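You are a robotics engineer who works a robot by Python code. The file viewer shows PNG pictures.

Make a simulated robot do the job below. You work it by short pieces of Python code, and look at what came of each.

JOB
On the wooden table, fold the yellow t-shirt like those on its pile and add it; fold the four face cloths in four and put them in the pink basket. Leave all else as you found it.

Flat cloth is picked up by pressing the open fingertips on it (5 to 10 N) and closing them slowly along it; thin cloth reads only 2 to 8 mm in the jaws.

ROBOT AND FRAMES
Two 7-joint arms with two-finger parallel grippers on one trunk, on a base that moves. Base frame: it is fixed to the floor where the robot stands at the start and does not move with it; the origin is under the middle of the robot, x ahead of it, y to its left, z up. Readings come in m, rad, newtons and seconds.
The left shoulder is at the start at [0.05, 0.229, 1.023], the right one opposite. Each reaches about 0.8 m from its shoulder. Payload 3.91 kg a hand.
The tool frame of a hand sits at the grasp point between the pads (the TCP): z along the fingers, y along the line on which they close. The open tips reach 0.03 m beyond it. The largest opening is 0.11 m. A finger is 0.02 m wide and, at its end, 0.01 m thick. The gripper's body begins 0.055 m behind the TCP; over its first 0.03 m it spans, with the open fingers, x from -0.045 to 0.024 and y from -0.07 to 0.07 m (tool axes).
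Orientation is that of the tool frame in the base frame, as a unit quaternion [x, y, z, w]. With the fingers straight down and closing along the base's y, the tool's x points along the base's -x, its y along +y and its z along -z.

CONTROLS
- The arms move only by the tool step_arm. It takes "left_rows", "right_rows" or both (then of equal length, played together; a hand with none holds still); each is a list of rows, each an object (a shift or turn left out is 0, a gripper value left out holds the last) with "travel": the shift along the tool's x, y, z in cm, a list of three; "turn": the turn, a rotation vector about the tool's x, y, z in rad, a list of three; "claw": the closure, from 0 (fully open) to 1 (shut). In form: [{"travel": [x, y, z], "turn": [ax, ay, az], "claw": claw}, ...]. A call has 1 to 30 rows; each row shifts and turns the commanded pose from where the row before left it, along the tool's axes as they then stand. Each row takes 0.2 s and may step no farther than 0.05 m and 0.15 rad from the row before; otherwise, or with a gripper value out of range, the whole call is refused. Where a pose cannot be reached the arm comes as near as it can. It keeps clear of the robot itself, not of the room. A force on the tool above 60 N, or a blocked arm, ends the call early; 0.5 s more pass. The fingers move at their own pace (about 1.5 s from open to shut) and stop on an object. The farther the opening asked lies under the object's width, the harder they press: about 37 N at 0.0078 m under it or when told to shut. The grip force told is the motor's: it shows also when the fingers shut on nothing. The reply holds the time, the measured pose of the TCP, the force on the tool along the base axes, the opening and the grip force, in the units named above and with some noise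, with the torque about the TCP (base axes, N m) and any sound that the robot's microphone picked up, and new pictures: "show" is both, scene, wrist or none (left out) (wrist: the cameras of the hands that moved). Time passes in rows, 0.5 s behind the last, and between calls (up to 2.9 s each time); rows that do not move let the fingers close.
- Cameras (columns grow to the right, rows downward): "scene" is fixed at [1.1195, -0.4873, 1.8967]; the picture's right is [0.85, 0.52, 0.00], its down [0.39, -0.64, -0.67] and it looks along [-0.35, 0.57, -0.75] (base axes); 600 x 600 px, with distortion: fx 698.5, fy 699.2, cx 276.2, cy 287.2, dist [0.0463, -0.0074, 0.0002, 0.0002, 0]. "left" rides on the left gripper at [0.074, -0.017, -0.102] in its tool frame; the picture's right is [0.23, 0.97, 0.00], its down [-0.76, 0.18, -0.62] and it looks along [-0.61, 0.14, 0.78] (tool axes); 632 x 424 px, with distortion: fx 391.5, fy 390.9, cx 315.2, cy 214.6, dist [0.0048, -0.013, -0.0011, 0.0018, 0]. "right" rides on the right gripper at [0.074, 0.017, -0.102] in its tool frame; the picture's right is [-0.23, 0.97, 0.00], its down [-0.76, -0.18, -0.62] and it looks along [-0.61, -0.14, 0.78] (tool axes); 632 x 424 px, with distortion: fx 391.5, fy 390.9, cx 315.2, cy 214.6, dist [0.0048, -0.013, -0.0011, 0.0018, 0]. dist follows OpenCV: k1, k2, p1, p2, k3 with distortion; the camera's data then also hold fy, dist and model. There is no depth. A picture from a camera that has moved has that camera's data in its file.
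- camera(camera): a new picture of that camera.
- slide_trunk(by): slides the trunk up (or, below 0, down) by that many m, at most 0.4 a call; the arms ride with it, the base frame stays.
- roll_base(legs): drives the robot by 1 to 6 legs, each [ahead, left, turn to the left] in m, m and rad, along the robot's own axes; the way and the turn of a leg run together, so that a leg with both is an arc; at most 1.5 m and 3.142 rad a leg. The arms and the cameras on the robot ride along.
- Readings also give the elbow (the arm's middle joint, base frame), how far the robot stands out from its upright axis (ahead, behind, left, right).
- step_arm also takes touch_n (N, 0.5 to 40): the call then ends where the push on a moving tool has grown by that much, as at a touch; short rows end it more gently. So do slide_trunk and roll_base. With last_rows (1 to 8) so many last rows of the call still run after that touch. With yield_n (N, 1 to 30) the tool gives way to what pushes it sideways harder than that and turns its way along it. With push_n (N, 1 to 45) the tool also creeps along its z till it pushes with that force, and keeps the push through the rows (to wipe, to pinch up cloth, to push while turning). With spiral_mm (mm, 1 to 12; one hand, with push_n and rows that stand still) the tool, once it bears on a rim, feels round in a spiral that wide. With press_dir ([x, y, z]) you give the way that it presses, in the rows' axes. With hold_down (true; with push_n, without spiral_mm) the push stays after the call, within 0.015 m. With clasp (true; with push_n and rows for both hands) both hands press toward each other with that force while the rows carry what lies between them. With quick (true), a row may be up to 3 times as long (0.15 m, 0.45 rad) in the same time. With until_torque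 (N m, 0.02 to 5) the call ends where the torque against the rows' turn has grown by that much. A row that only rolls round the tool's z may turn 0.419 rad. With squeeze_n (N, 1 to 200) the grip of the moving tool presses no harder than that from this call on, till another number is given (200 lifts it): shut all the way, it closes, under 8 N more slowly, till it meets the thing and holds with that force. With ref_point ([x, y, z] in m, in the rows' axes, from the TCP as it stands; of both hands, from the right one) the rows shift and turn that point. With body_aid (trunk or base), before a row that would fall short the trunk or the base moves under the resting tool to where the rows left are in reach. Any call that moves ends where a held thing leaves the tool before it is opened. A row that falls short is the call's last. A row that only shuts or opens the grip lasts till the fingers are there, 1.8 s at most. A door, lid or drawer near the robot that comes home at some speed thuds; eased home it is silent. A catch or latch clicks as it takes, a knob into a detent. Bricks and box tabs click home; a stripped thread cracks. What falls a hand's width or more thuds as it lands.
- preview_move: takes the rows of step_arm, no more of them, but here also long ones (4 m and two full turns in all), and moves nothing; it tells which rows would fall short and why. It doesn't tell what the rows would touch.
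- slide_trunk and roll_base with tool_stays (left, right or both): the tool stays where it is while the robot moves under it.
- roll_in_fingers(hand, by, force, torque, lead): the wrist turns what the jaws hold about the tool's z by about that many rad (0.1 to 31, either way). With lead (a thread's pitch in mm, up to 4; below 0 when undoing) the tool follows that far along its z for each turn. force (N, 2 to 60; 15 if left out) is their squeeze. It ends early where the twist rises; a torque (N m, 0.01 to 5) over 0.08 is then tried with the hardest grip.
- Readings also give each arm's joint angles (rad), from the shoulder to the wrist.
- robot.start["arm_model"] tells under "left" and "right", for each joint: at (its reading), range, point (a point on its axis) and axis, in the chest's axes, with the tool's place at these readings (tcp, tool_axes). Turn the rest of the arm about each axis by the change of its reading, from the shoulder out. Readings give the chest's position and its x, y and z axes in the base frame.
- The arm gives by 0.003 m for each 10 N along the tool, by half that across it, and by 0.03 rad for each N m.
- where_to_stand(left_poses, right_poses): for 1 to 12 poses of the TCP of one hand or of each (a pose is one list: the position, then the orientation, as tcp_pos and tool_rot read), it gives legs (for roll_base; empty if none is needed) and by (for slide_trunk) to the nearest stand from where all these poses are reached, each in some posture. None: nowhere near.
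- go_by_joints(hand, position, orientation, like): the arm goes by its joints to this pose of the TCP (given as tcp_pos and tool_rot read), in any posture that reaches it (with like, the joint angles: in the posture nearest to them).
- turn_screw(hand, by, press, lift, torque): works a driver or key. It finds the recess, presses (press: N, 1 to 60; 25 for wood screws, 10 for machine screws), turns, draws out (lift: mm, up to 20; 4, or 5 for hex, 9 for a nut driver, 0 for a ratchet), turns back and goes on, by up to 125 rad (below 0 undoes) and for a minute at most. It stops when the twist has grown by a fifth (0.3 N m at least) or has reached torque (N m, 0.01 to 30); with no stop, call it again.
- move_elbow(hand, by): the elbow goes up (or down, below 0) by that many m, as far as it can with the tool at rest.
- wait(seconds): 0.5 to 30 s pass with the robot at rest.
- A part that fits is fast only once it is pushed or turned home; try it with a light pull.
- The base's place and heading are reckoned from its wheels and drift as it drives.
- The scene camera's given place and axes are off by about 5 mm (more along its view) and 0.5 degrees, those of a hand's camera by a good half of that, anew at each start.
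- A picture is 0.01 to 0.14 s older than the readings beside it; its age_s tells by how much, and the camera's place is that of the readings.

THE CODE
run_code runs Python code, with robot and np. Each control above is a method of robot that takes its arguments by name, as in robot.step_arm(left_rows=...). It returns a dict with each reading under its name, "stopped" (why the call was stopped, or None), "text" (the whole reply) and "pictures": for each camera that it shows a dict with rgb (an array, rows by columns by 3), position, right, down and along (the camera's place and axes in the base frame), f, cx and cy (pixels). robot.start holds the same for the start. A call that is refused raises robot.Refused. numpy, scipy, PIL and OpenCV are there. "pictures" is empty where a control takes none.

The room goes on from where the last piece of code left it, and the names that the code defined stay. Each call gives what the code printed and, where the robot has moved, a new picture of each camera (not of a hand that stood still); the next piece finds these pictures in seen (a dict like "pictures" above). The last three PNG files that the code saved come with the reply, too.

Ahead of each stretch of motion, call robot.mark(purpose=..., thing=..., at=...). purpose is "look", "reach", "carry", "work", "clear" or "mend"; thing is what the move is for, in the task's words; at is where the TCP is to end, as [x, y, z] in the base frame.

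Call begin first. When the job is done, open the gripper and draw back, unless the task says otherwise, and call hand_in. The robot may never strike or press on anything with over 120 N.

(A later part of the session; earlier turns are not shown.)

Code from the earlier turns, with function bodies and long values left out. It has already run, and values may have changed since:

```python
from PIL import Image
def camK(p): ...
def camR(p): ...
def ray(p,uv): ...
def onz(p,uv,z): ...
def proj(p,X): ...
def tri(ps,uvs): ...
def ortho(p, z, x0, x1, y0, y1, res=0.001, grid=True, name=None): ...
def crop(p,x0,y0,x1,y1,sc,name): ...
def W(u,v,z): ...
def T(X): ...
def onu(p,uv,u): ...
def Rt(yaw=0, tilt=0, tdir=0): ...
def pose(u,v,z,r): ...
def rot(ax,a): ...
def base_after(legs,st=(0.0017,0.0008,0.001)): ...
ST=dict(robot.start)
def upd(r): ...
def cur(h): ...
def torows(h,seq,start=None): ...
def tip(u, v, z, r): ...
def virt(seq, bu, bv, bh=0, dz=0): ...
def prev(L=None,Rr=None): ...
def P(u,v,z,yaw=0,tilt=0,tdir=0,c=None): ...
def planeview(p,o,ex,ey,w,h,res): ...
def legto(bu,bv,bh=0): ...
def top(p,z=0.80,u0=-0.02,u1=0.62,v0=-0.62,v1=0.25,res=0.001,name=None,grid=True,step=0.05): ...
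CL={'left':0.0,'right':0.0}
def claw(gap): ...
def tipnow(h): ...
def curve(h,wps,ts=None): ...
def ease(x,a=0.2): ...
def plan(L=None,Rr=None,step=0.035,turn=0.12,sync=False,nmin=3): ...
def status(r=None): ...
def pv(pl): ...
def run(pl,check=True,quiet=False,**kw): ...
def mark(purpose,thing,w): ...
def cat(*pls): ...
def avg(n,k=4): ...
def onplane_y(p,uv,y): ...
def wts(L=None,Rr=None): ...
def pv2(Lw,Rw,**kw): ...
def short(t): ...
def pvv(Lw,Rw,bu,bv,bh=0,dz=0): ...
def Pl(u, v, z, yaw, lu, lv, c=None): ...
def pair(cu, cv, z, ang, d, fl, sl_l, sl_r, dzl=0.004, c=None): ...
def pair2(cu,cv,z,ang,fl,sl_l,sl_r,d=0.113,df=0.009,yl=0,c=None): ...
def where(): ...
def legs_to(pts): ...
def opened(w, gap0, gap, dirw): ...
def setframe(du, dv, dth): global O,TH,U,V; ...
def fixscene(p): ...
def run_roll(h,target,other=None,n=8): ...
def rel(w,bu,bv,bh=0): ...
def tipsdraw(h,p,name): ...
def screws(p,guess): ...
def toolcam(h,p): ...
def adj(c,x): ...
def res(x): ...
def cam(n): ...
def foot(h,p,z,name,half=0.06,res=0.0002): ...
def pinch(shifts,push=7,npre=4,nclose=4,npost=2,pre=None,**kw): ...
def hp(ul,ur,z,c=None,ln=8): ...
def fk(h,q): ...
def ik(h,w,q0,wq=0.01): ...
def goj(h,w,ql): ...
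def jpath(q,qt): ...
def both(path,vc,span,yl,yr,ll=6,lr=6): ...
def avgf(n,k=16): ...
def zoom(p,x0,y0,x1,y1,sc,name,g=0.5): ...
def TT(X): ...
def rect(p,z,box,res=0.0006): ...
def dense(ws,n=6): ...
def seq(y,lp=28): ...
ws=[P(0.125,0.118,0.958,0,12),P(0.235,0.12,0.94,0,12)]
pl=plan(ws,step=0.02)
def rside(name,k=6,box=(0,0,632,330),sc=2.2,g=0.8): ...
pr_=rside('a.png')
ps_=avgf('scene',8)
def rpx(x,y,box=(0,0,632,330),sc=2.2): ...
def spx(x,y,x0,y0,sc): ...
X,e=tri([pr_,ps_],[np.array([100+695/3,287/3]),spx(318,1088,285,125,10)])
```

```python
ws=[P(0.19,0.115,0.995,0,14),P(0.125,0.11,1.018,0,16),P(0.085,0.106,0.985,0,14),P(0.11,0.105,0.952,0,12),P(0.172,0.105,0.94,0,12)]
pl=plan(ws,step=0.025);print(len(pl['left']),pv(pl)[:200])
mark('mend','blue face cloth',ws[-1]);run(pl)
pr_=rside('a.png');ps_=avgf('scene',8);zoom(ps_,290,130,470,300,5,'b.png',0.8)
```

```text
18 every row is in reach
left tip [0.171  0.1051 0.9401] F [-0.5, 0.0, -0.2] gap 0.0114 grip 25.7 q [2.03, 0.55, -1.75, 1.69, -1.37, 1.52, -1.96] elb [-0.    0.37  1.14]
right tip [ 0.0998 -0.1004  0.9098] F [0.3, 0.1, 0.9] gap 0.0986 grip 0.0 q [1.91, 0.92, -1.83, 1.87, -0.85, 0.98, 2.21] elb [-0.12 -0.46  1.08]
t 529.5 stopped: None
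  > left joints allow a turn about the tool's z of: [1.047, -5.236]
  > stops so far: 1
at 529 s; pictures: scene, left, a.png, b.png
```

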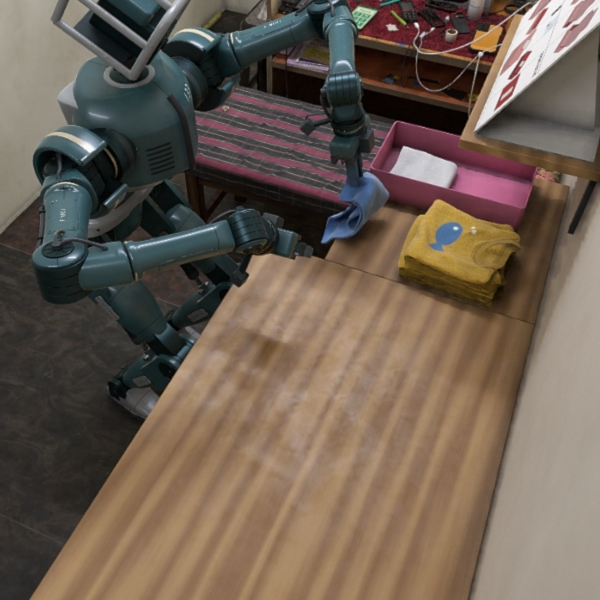

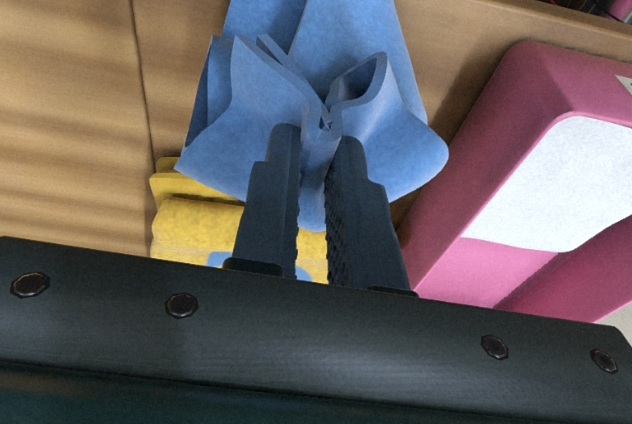

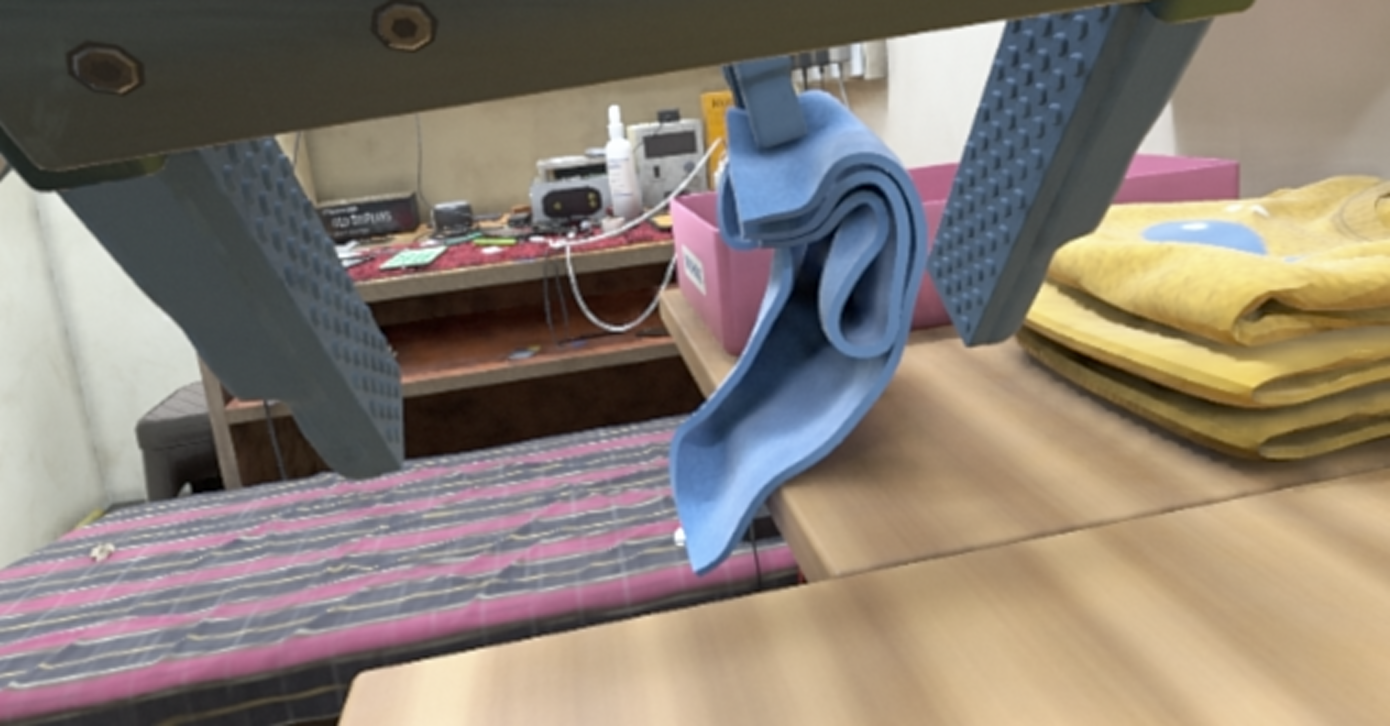

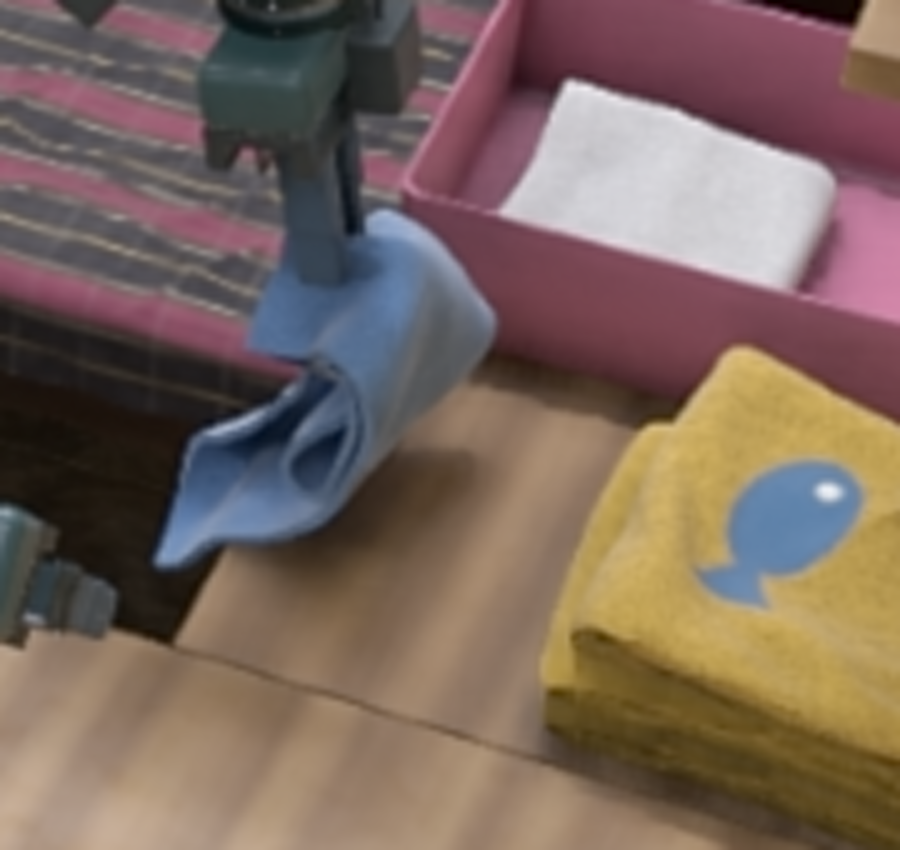

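```python
ws=[P(0.182,0.113,0.905,0,22),P(0.172,0.124,0.865,0,28)]
pl=plan(ws,step=0.018);print(len(pl['left']),pv(pl)[:200])
mark('mend','blue face cloth',ws[-1]);run(pl)
pr_=rside('a.png');ps_=avgf('scene',8);zoom(ps_,290,130,470,300,5,'b.png',0.8)
```

```text
7 every row is in reach
left tip [0.172  0.1238 0.8651] F [-0.2, 0.0, 0.2] gap 0.0114 grip 25.7 q [1.97, 0.67, -1.91, 2.03, -1.82, 1.29, -1.66] elb [-0.01  0.41  1.12]
right tip [ 0.1    -0.1003  0.91  ] F [0.2, 0.1, 1.0] gap 0.0986 grip 0.1 q [1.91, 0.92, -1.83, 1.87, -0.84, 0.98, 2.21] elb [-0.12 -0.46  1.08]
t 531.4 stopped: None
  > left joints allow a turn about the tool's z of: [1.396, -5.061]
  > stops so far: 1
at 531 s; pictures: scene, left, a.png, b.png
```

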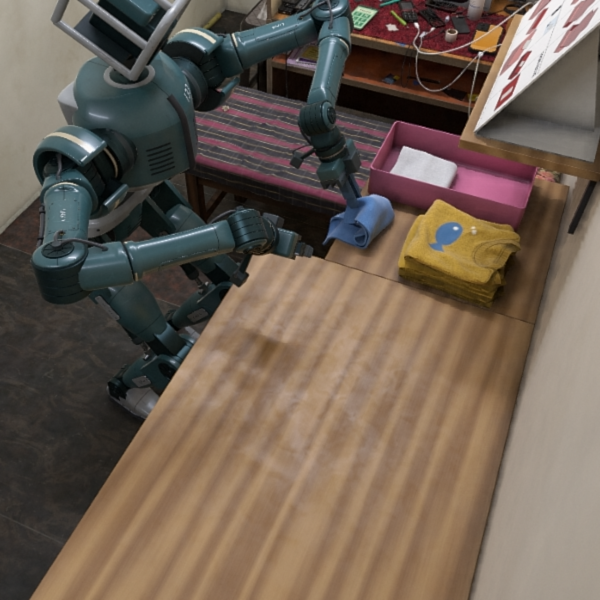

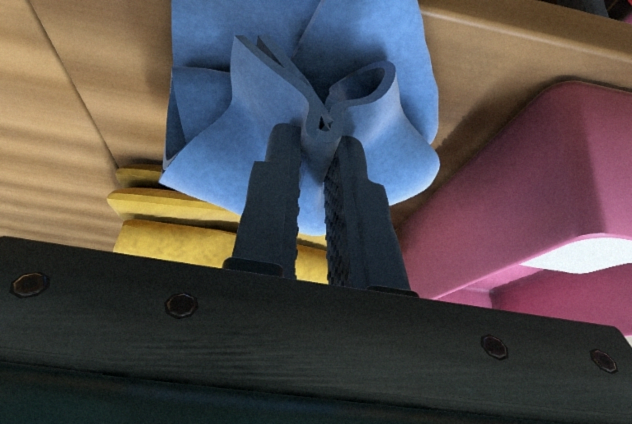

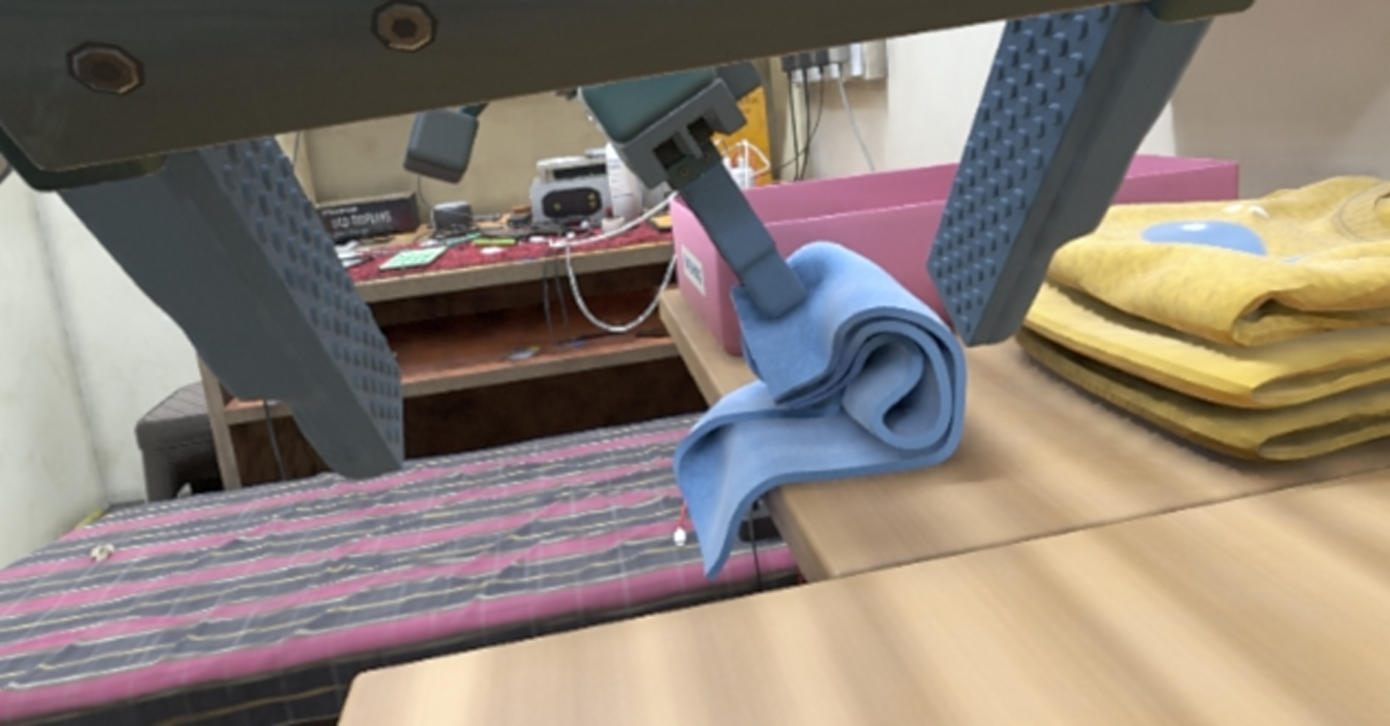

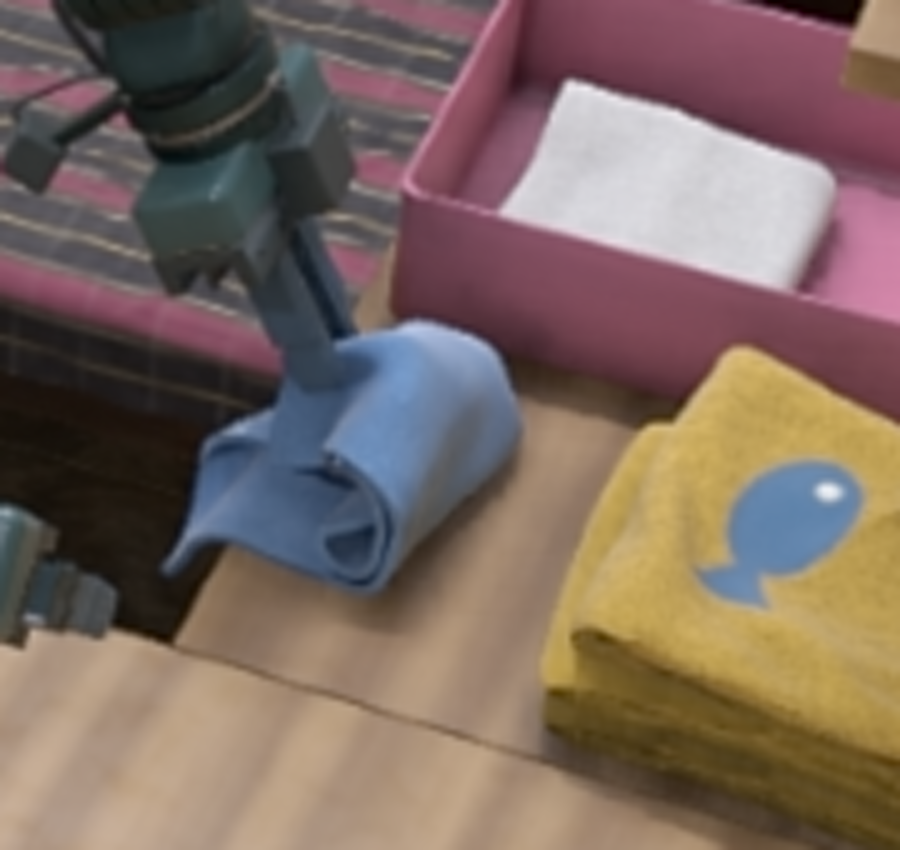

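```python
for nm,a,b in[('corner4',rpx(710,577),spx(167,574,290,130,5)),('top corner',rpx(778,403),spx(272,460,290,130,5)),('edge cross',rpx(765,484),spx(222,541,290,130,5)),('fold',rpx(950,455),spx(376,590,290,130,5)),('bulge',rpx(678,460),spx(205,440,290,130,5))]:
    X,e=tri([pr_,ps_],[a,b]);print(nm,TT(X),e)
```

```text
corner4 [0.1186 0.0784 0.7608] [array([0.8, 0.8]), array([0.2, 0.4])]
top corner [0.158  0.1011 0.8244] [array([3. , 2.1]), array([0.8, 1.4])]
edge cross [0.1453 0.0711 0.8001] [array([0., 0.]), array([0., 0.])]
fold [0.2206 0.0638 0.8034] [array([1.5, 1.5]), array([0.2, 0.8])]
bulge [0.1146 0.1376 0.7903] [array([2.7, 1.7]), array([0.8, 1.2])]
at 531 s; pictures: none, as the robot has not moved
```

```python
ws=[P(0.183,0.116,0.915,0,16),P(0.196,0.112,0.942,0,10),P(0.178,0.12,0.905,0,8),P(0.156,0.128,0.868,0,6),P(0.143,0.132,0.85,0,5)]
pl=plan(ws,step=0.02);print(len(pl['left']),pv(pl)[:200])
mark('mend','blue face cloth',ws[-1]);run(pl)
pr_=rside('a.png');ps_=avgf('scene',8);zoom(ps_,290,130,470,300,5,'b.png',0.8)
```

```text
16 every row is in reach
left tip [0.1437 0.1318 0.8497] F [0.0, -0.2, 0.3] gap 0.0114 grip 25.6 q [1.91, 0.65, -1.84, 1.82, -1.41, 1.41, -1.94] elb [-0.01  0.4   1.1 ]
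right tip [ 0.0998 -0.1004  0.9098] F [0.1, 0.2, 1.0] gap 0.0986 grip 0.1 q [1.91, 0.92, -1.83, 1.87, -0.84, 0.98, 2.21] elb [-0.12 -0.46  1.08]
t 535.0 stopped: None
  > left joints allow a turn about the tool's z of: [1.047, -5.236]
  > stops so far: 1
at 535 s; pictures: scene, left, a.png, b.png
```

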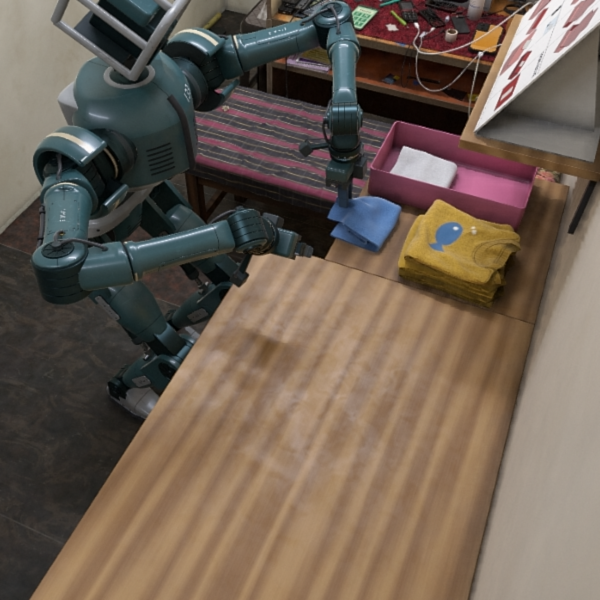

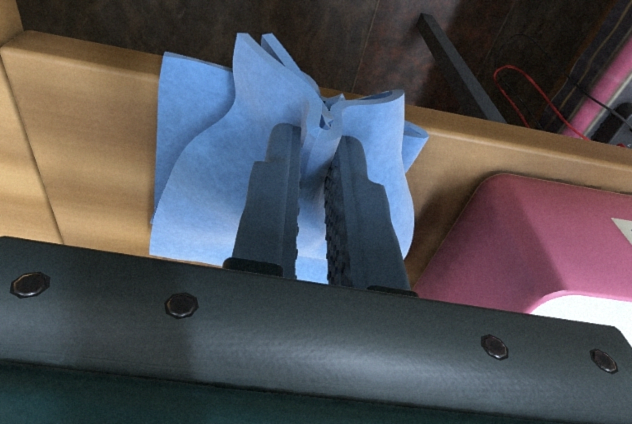

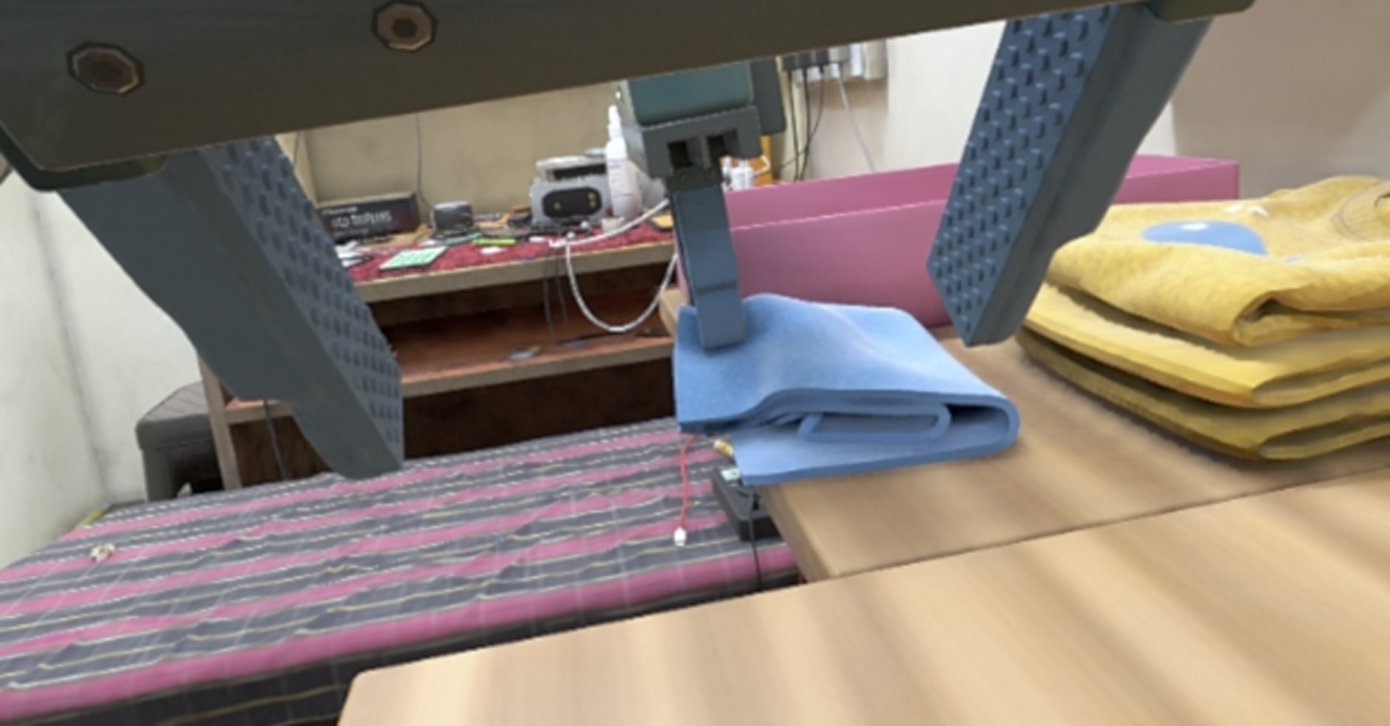

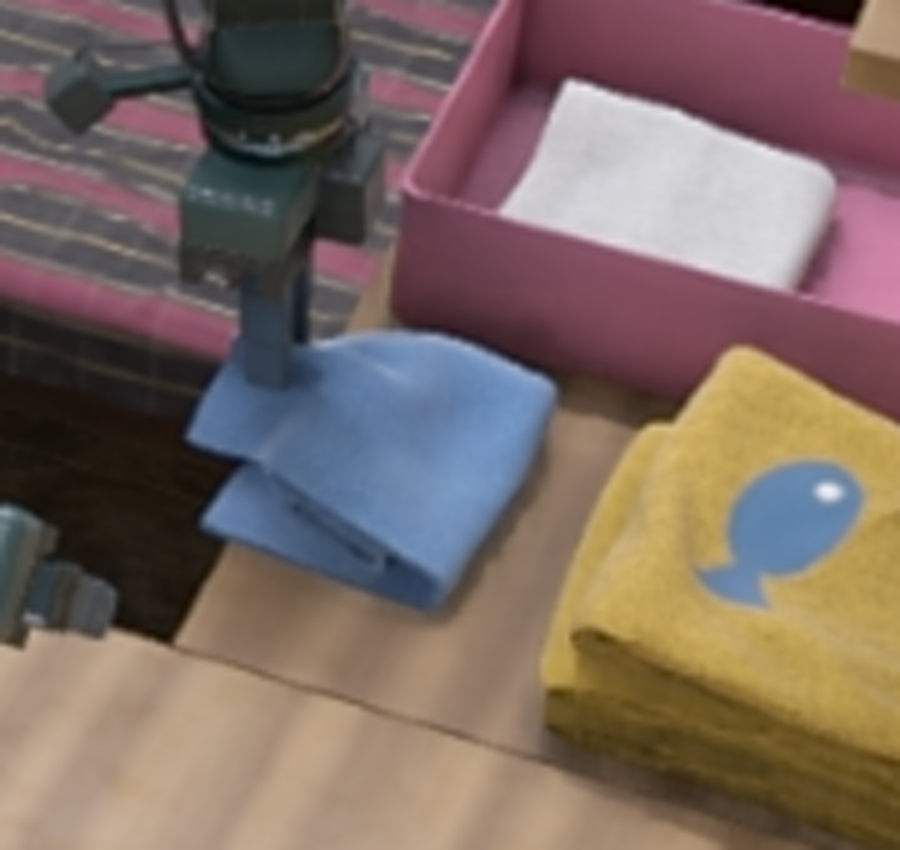

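```python
pr_=rside('a.png',k=32,box=(160,95,340,170),sc=8,g=0.75)
p=avgf('left',12);zoom(p,140,10,450,200,4.5,'b.png',0.8)
```

```text
at 535 s; pictures: a.png, b.png
```

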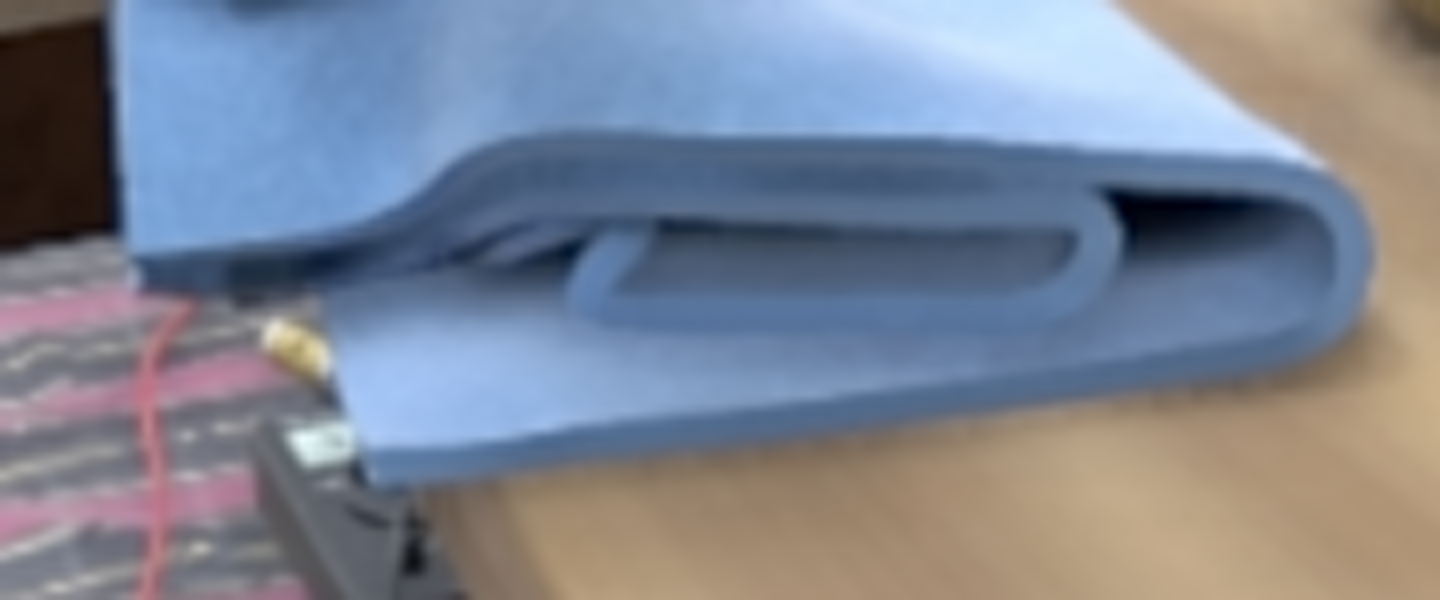

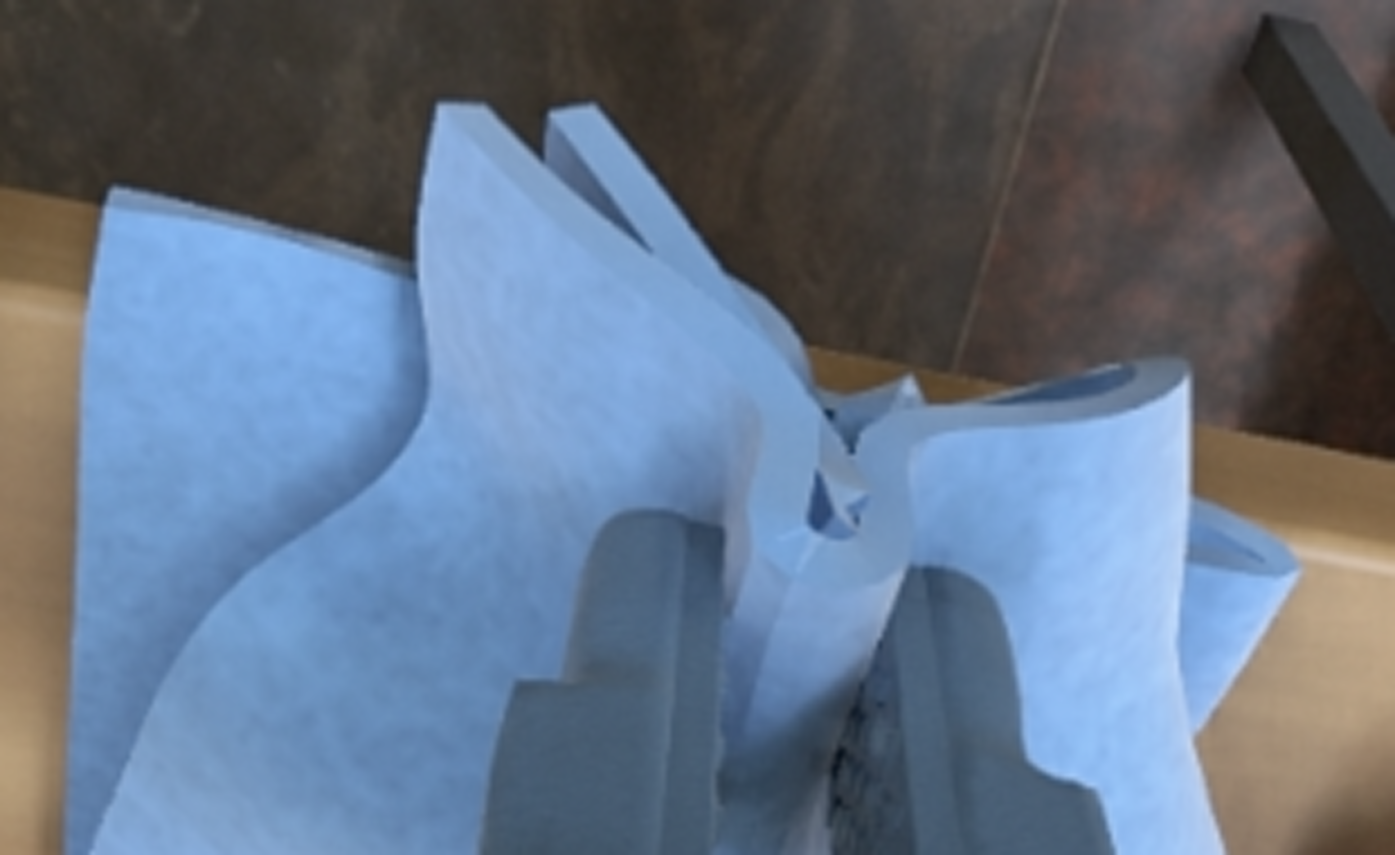

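```python
ws=[P(0.136,0.128,0.832,0,5),P(0.136,0.128,0.832,0,5,0,claw(0.036))]
mark('mend','blue face cloth',ws[-1]);run(plan(ws[:1],step=0.015),quiet=True)
r=upd(robot.step_arm(left_rows=[{'claw':claw(0.025)},{'claw':claw(0.04)}]));CL['left']=claw(0.04)
ws=[P(0.128,0.128,0.862,8,9),P(0.095,0.128,0.875,50,30),P(0.078,0.128,0.85,90,52,0,claw(0.04))]
pl=plan(ws,step=0.03,turn=0.14);print(len(pl['left']),pv(pl)[:200])
mark('mend','blue face cloth',ws[-1]);run(pl)
pr_=rside('a.png',k=12,box=(150,60,400,200),sc=5.6,g=0.8);ps_=avgf('scene',8);zoom(ps_,290,130,470,300,5,'b.png',0.8)
```

```text
16 left hand would fall short: row 13, 14, 15 (row 13: joint 4 at its end (1 is at the shoulder); short by 0.009 m and 0.14 rad; the last pose is in reach with the trunk moved by 0.1 m; with body_aid the
Traceback (most recent call last):
  File "code208", line 6, in <module>
    mark('mend','blue face cloth',ws[-1]);run(pl)
                                          ~~~^^^^
  File "code12", line 53, in run
    if 'every row is in reach' not in t: raise RuntimeError(t)
                                         ^^^^^^^^^^^^^^^^^^^^^
RuntimeError: left hand would fall short: row 13, 14, 15 (row 13: joint 4 at its end (1 is at the shoulder); short by 0.009 m and 0.14 rad; the last pose is in reach with the trunk moved by 0.1 m; with body_aid the robot looks for a place from which the rows are in reach)
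at 542 s; pictures: scene, left
```

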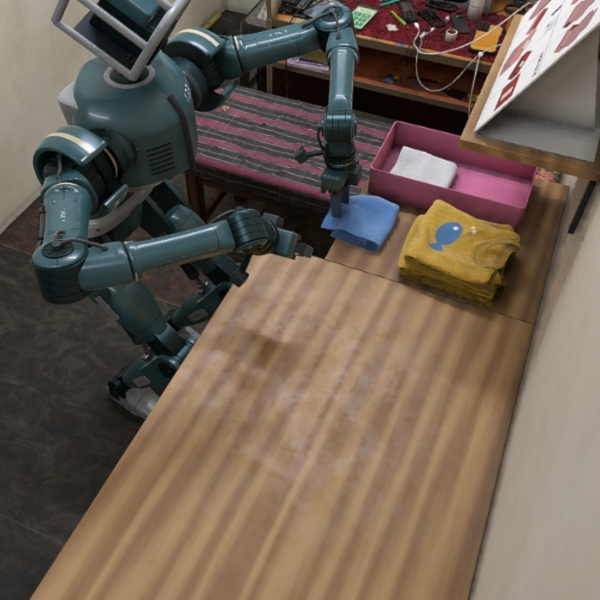

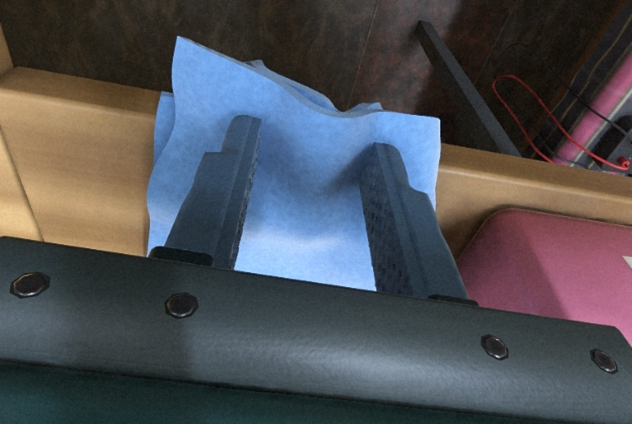

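```python
bu,bv,bh=-0.33,0.024,-4.5
ws=[P(0.128,0.128,0.89,8,9),P(0.095,0.128,0.875,50,30),P(0.085,0.128,0.85,90,52),P(0.13,0.128,0.815,90,55),P(0.15,0.128,0.815,90,55),P(0.15,0.128,0.95,90,40),P(0.11,0.128,1.08,90,25),P(0.3,0.128,0.93,90,10),P(0.2,0.128,0.86,90,35),P(0.14,0.128,0.83,90,50),P(0.2,0.12,0.95,90,35),P(0.25,0.2,1.02,90,35),P(0.3,0.33,1.0,90,38),P(0.44,0.335,0.9,90,47),P(0.385,0.335,0.825,90,40)]
for dz in(0.04,0.07,0.1,0.13): print(dz,short(pvv(ws,None,bu,bv,bh,dz)))
print(ST['chest position'])
```

```text
0.04 left : row 3 (row 3: joint 4 at its end (1 is at the shoulder); short by 0.004 m and 0.07 rad; another posture of the arm reaches the last pose; with
0.07 every row is in reach
0.1 every row is in reach
0.13 left : row 4, 5 (row 4: joint 3, 5 at its end (1 is at the shoulder); short by 0.01 m and 0.017 rad; another posture of the arm reaches the last pose
[0.173, 0.4112, 1.0212]
at 542 s; pictures: scene
```

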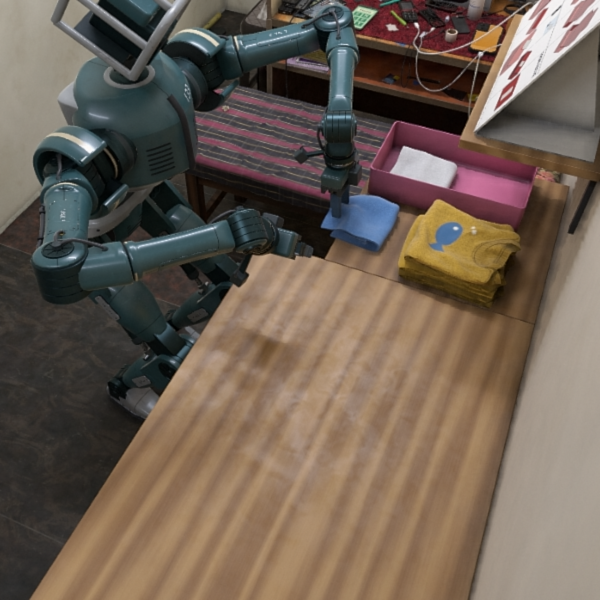

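```python
w=P(0.088,0.128,0.848,90,52,0,claw(0.04))
mark('mend','blue face cloth',w)
upd(robot.slide_trunk(by=0.075,tool_stays='right'))
ws=[P(0.105,0.128,0.885,50,30),w]
pl=plan(ws,step=0.03,turn=0.14);print(len(pl['left']),pv(pl)[:200]);run(pl)
pr_=rside('a.png',k=12,box=(150,60,400,200),sc=5.6,g=0.8);ps_=avgf('scene',8);zoom(ps_,290,130,470,300,5,'b.png',0.8)
```

```text
16 every row is in reach
left tip [0.0878 0.1279 0.8487] F [-0.4, 0.4, 0.6] gap 0.0403 grip 0.0 q [1.51, 0.64, -2.04, 2.46, -2.83, 1.7, 0.46] elb [0.01 0.4  1.07]
right tip [ 0.0997 -0.0997  0.91  ] F [-0.1, 0.4, 0.9] gap 0.0986 grip 0.0 q [1.79, 0.92, -1.92, 1.88, -0.92, 0.84, 2.12] elb [-0.11 -0.46  1.13]
t 547.0 stopped: None
  > left joints allow a turn about the tool's z of: [4.014, -2.618]
  > stops so far: 1
at 547 s; pictures: scene, left, a.png, b.png
```

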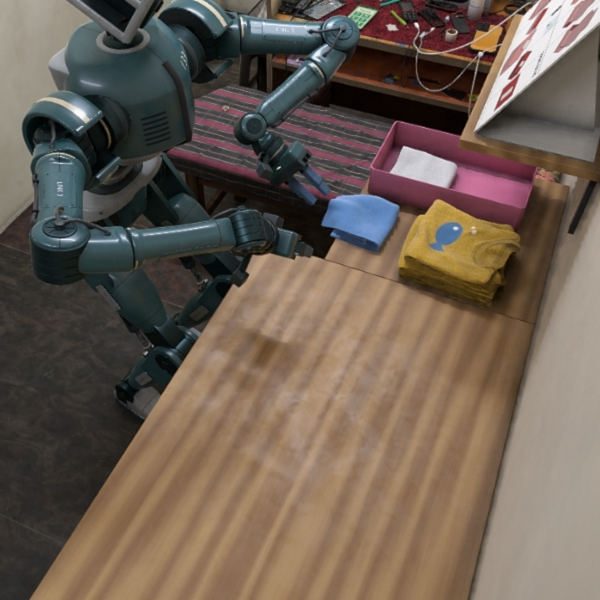

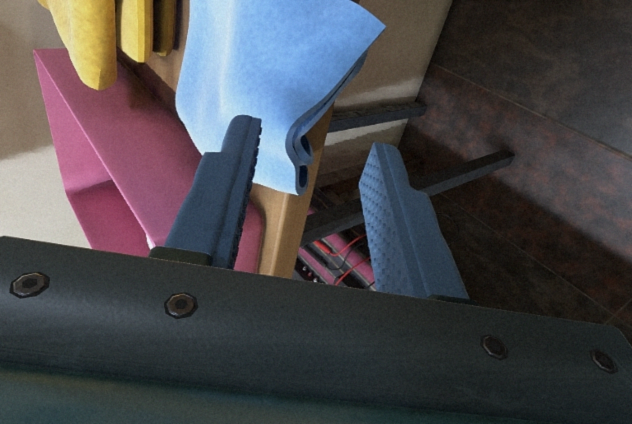

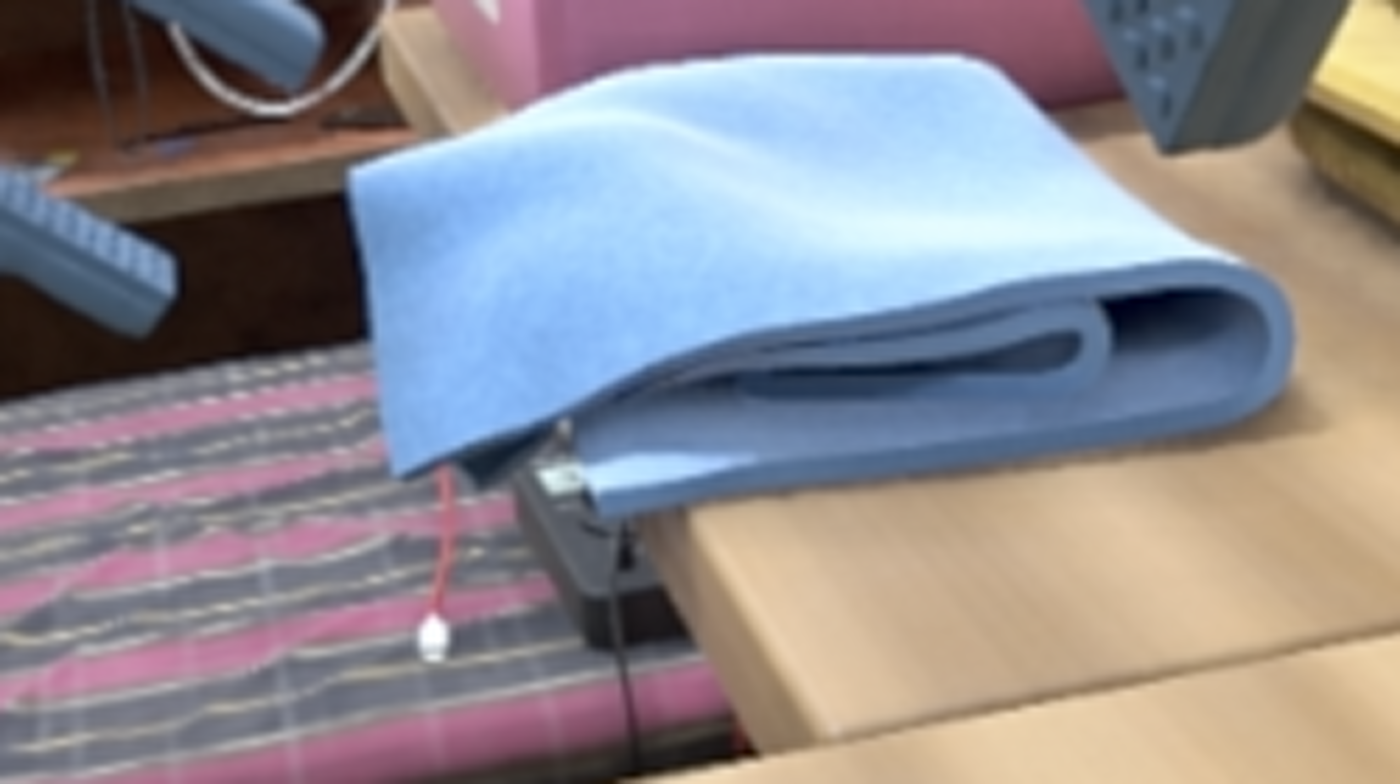

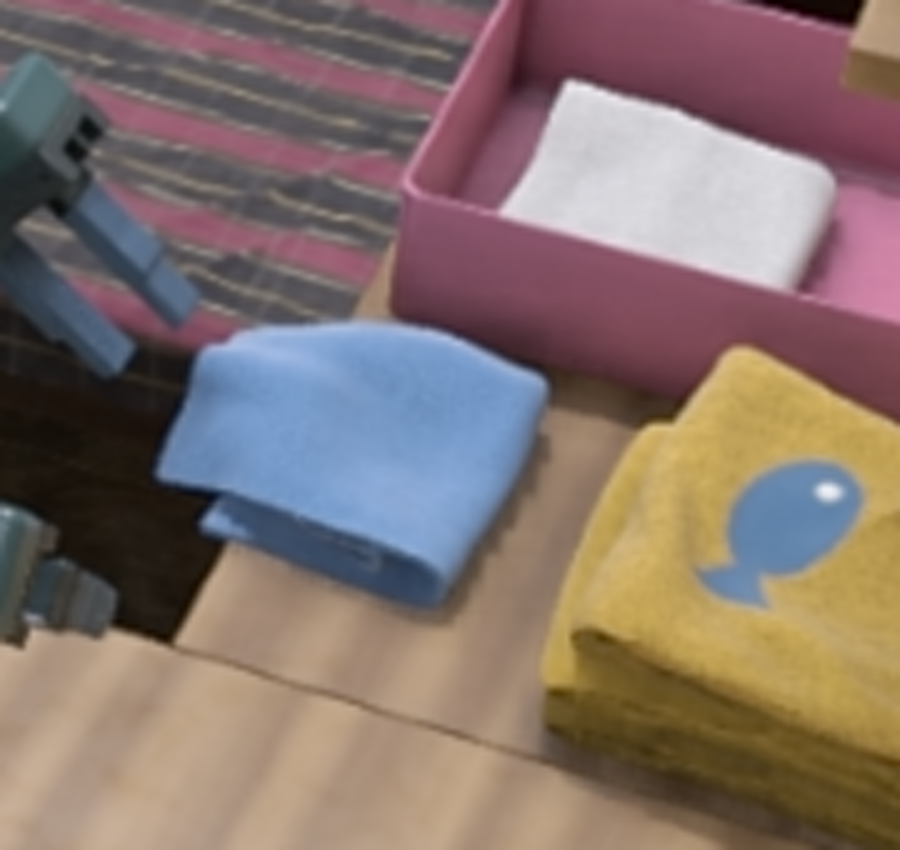

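```python
pL=avgf('left',12);zoom(pL,230,0,410,210,5,'a.png',0.7)
```

```text
at 547 s; pictures: a.png
```

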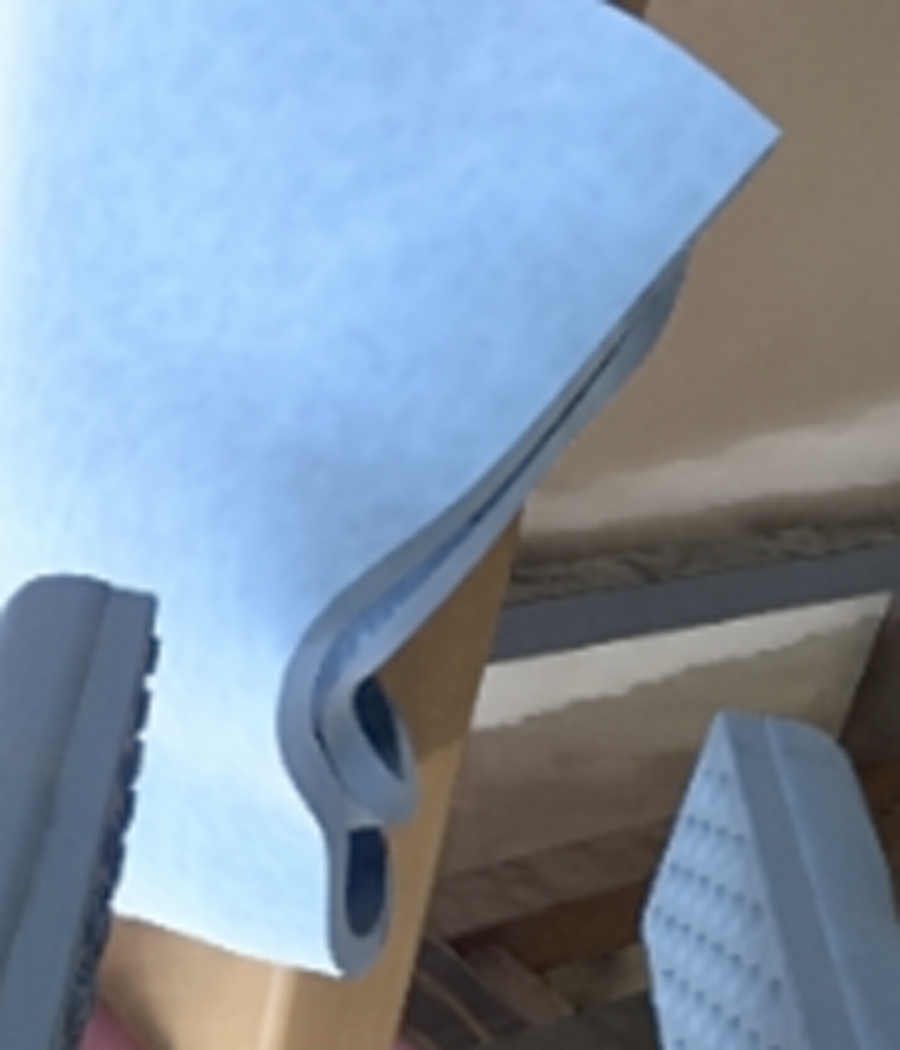

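```python
B=dict(box=(150,60,400,200),sc=5.6)
for nm,a,b in[('corner1',rpx(396,476,**B),spx(781,131,230,0,5)),('corner2',rpx(476,484,**B),spx(690,262,230,0,5)),('crease/hump',rpx(352,175,**B),spx(280,720,230,0,5)),('crease end',rpx(352,175,**B),spx(335,960,230,0,5))]:
    X,e=tri([pr_,pL],[a,b]);print(nm,TT(X),e)
for nm,a,b in[('corner1',spx(157,473,290,130,5),spx(781,131,230,0,5)),('crease end',spx(243,330,290,130,5),spx(335,960,230,0,5)),('hump',spx(203,350,290,130,5),spx(280,720,230,0,5))]:
    X,e=tri([ps_,pL],[a,b]);print(nm,TT(X),e)
for nm,a,b in[('corner4',rpx(598,505,**B),spx(203,524,290,130,5)),('fold',rpx(1290,350,**B),spx(440,590,290,130,5))]:
    X,e=tri([pr_,ps_],[a,b]);print(nm,TT(X),e)
print('dogear',TT(onz(pr_,rpx(742,385,**B)[None],0.812)[0]),'inner fold',TT(onz(pr_,rpx(1110,345,**B)[None],0.816)[0]))
```

```text
corner1 [0.1072 0.0861 0.8064] [array([-0.7,  1. ]), array([2.6, 0.1])]
corner2 [0.1219 0.1022 0.7954] [array([-0.7,  1.1]), array([2.6, 0.1])]
crease/hump [0.1097 0.1374 0.8432] [array([-0.6,  1.2]), array([ 3.1, -0. ])]
crease end [0.1103 0.1672 0.8324] [array([ 0.5, -0.9]), array([-2.3, -0. ])]
corner1 [0.1059 0.0868 0.8116] [array([-0.6,  0.6]), array([-4.3,  2.6])]
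crease end [0.1145 0.1733 0.829 ] [array([-0.4,  1.2]), array([-4. ,  3.5])]
hump [0.1082 0.1365 0.8468] [array([-0.1,  0.3]), array([-1.2,  1. ])]
corner4 [0.1357 0.0744 0.8016] [array([1.7, 1.4]), array([0.4, 0.8])]
fold [0.2491 0.064  0.813 ] [array([2.5, 2.4]), array([0.3, 1.3])]
dogear [0.1649 0.0835 0.812 ] inner fold [0.2212 0.065  0.816 ]
at 547 s; pictures: none, as the robot has not moved
```

```python
ws=[P(0.096,0.091,0.826,90,52,0,claw(0.058)),P(0.127,0.089,0.811,90,52,0,claw(0.058))]
pl=plan(ws,step=0.02);print(len(pl['left']),pv(pl)[:300])
mark('mend','blue face cloth',ws[-1]);run(pl)
pr_=rside('a.png',k=8,box=(200,60,450,200),sc=5.6,g=0.8);pL=avgf('left',6);zoom(pL,180,40,480,280,4,'b.png',0.7)
```

```text
6 every row is in reach
left tip [0.1274 0.0893 0.8109] F [-0.5, 0.3, 0.4] gap 0.0563 grip 0.0 q [1.49, 0.48, -2.08, 2.22, -2.81, 1.59, 0.5] elb [0.03 0.36 1.06]
right tip [ 0.0997 -0.0997  0.9099] F [0.0, 0.2, 1.1] gap 0.0986 grip 0.0 q [1.79, 0.92, -1.92, 1.88, -0.92, 0.84, 2.12] elb [-0.11 -0.46  1.13]
t 548.6 stopped: None
  > left joints allow a turn about the tool's z of: [4.014, -2.618]
  > stops so far: 1
at 549 s; pictures: scene, left, a.png, b.png
```

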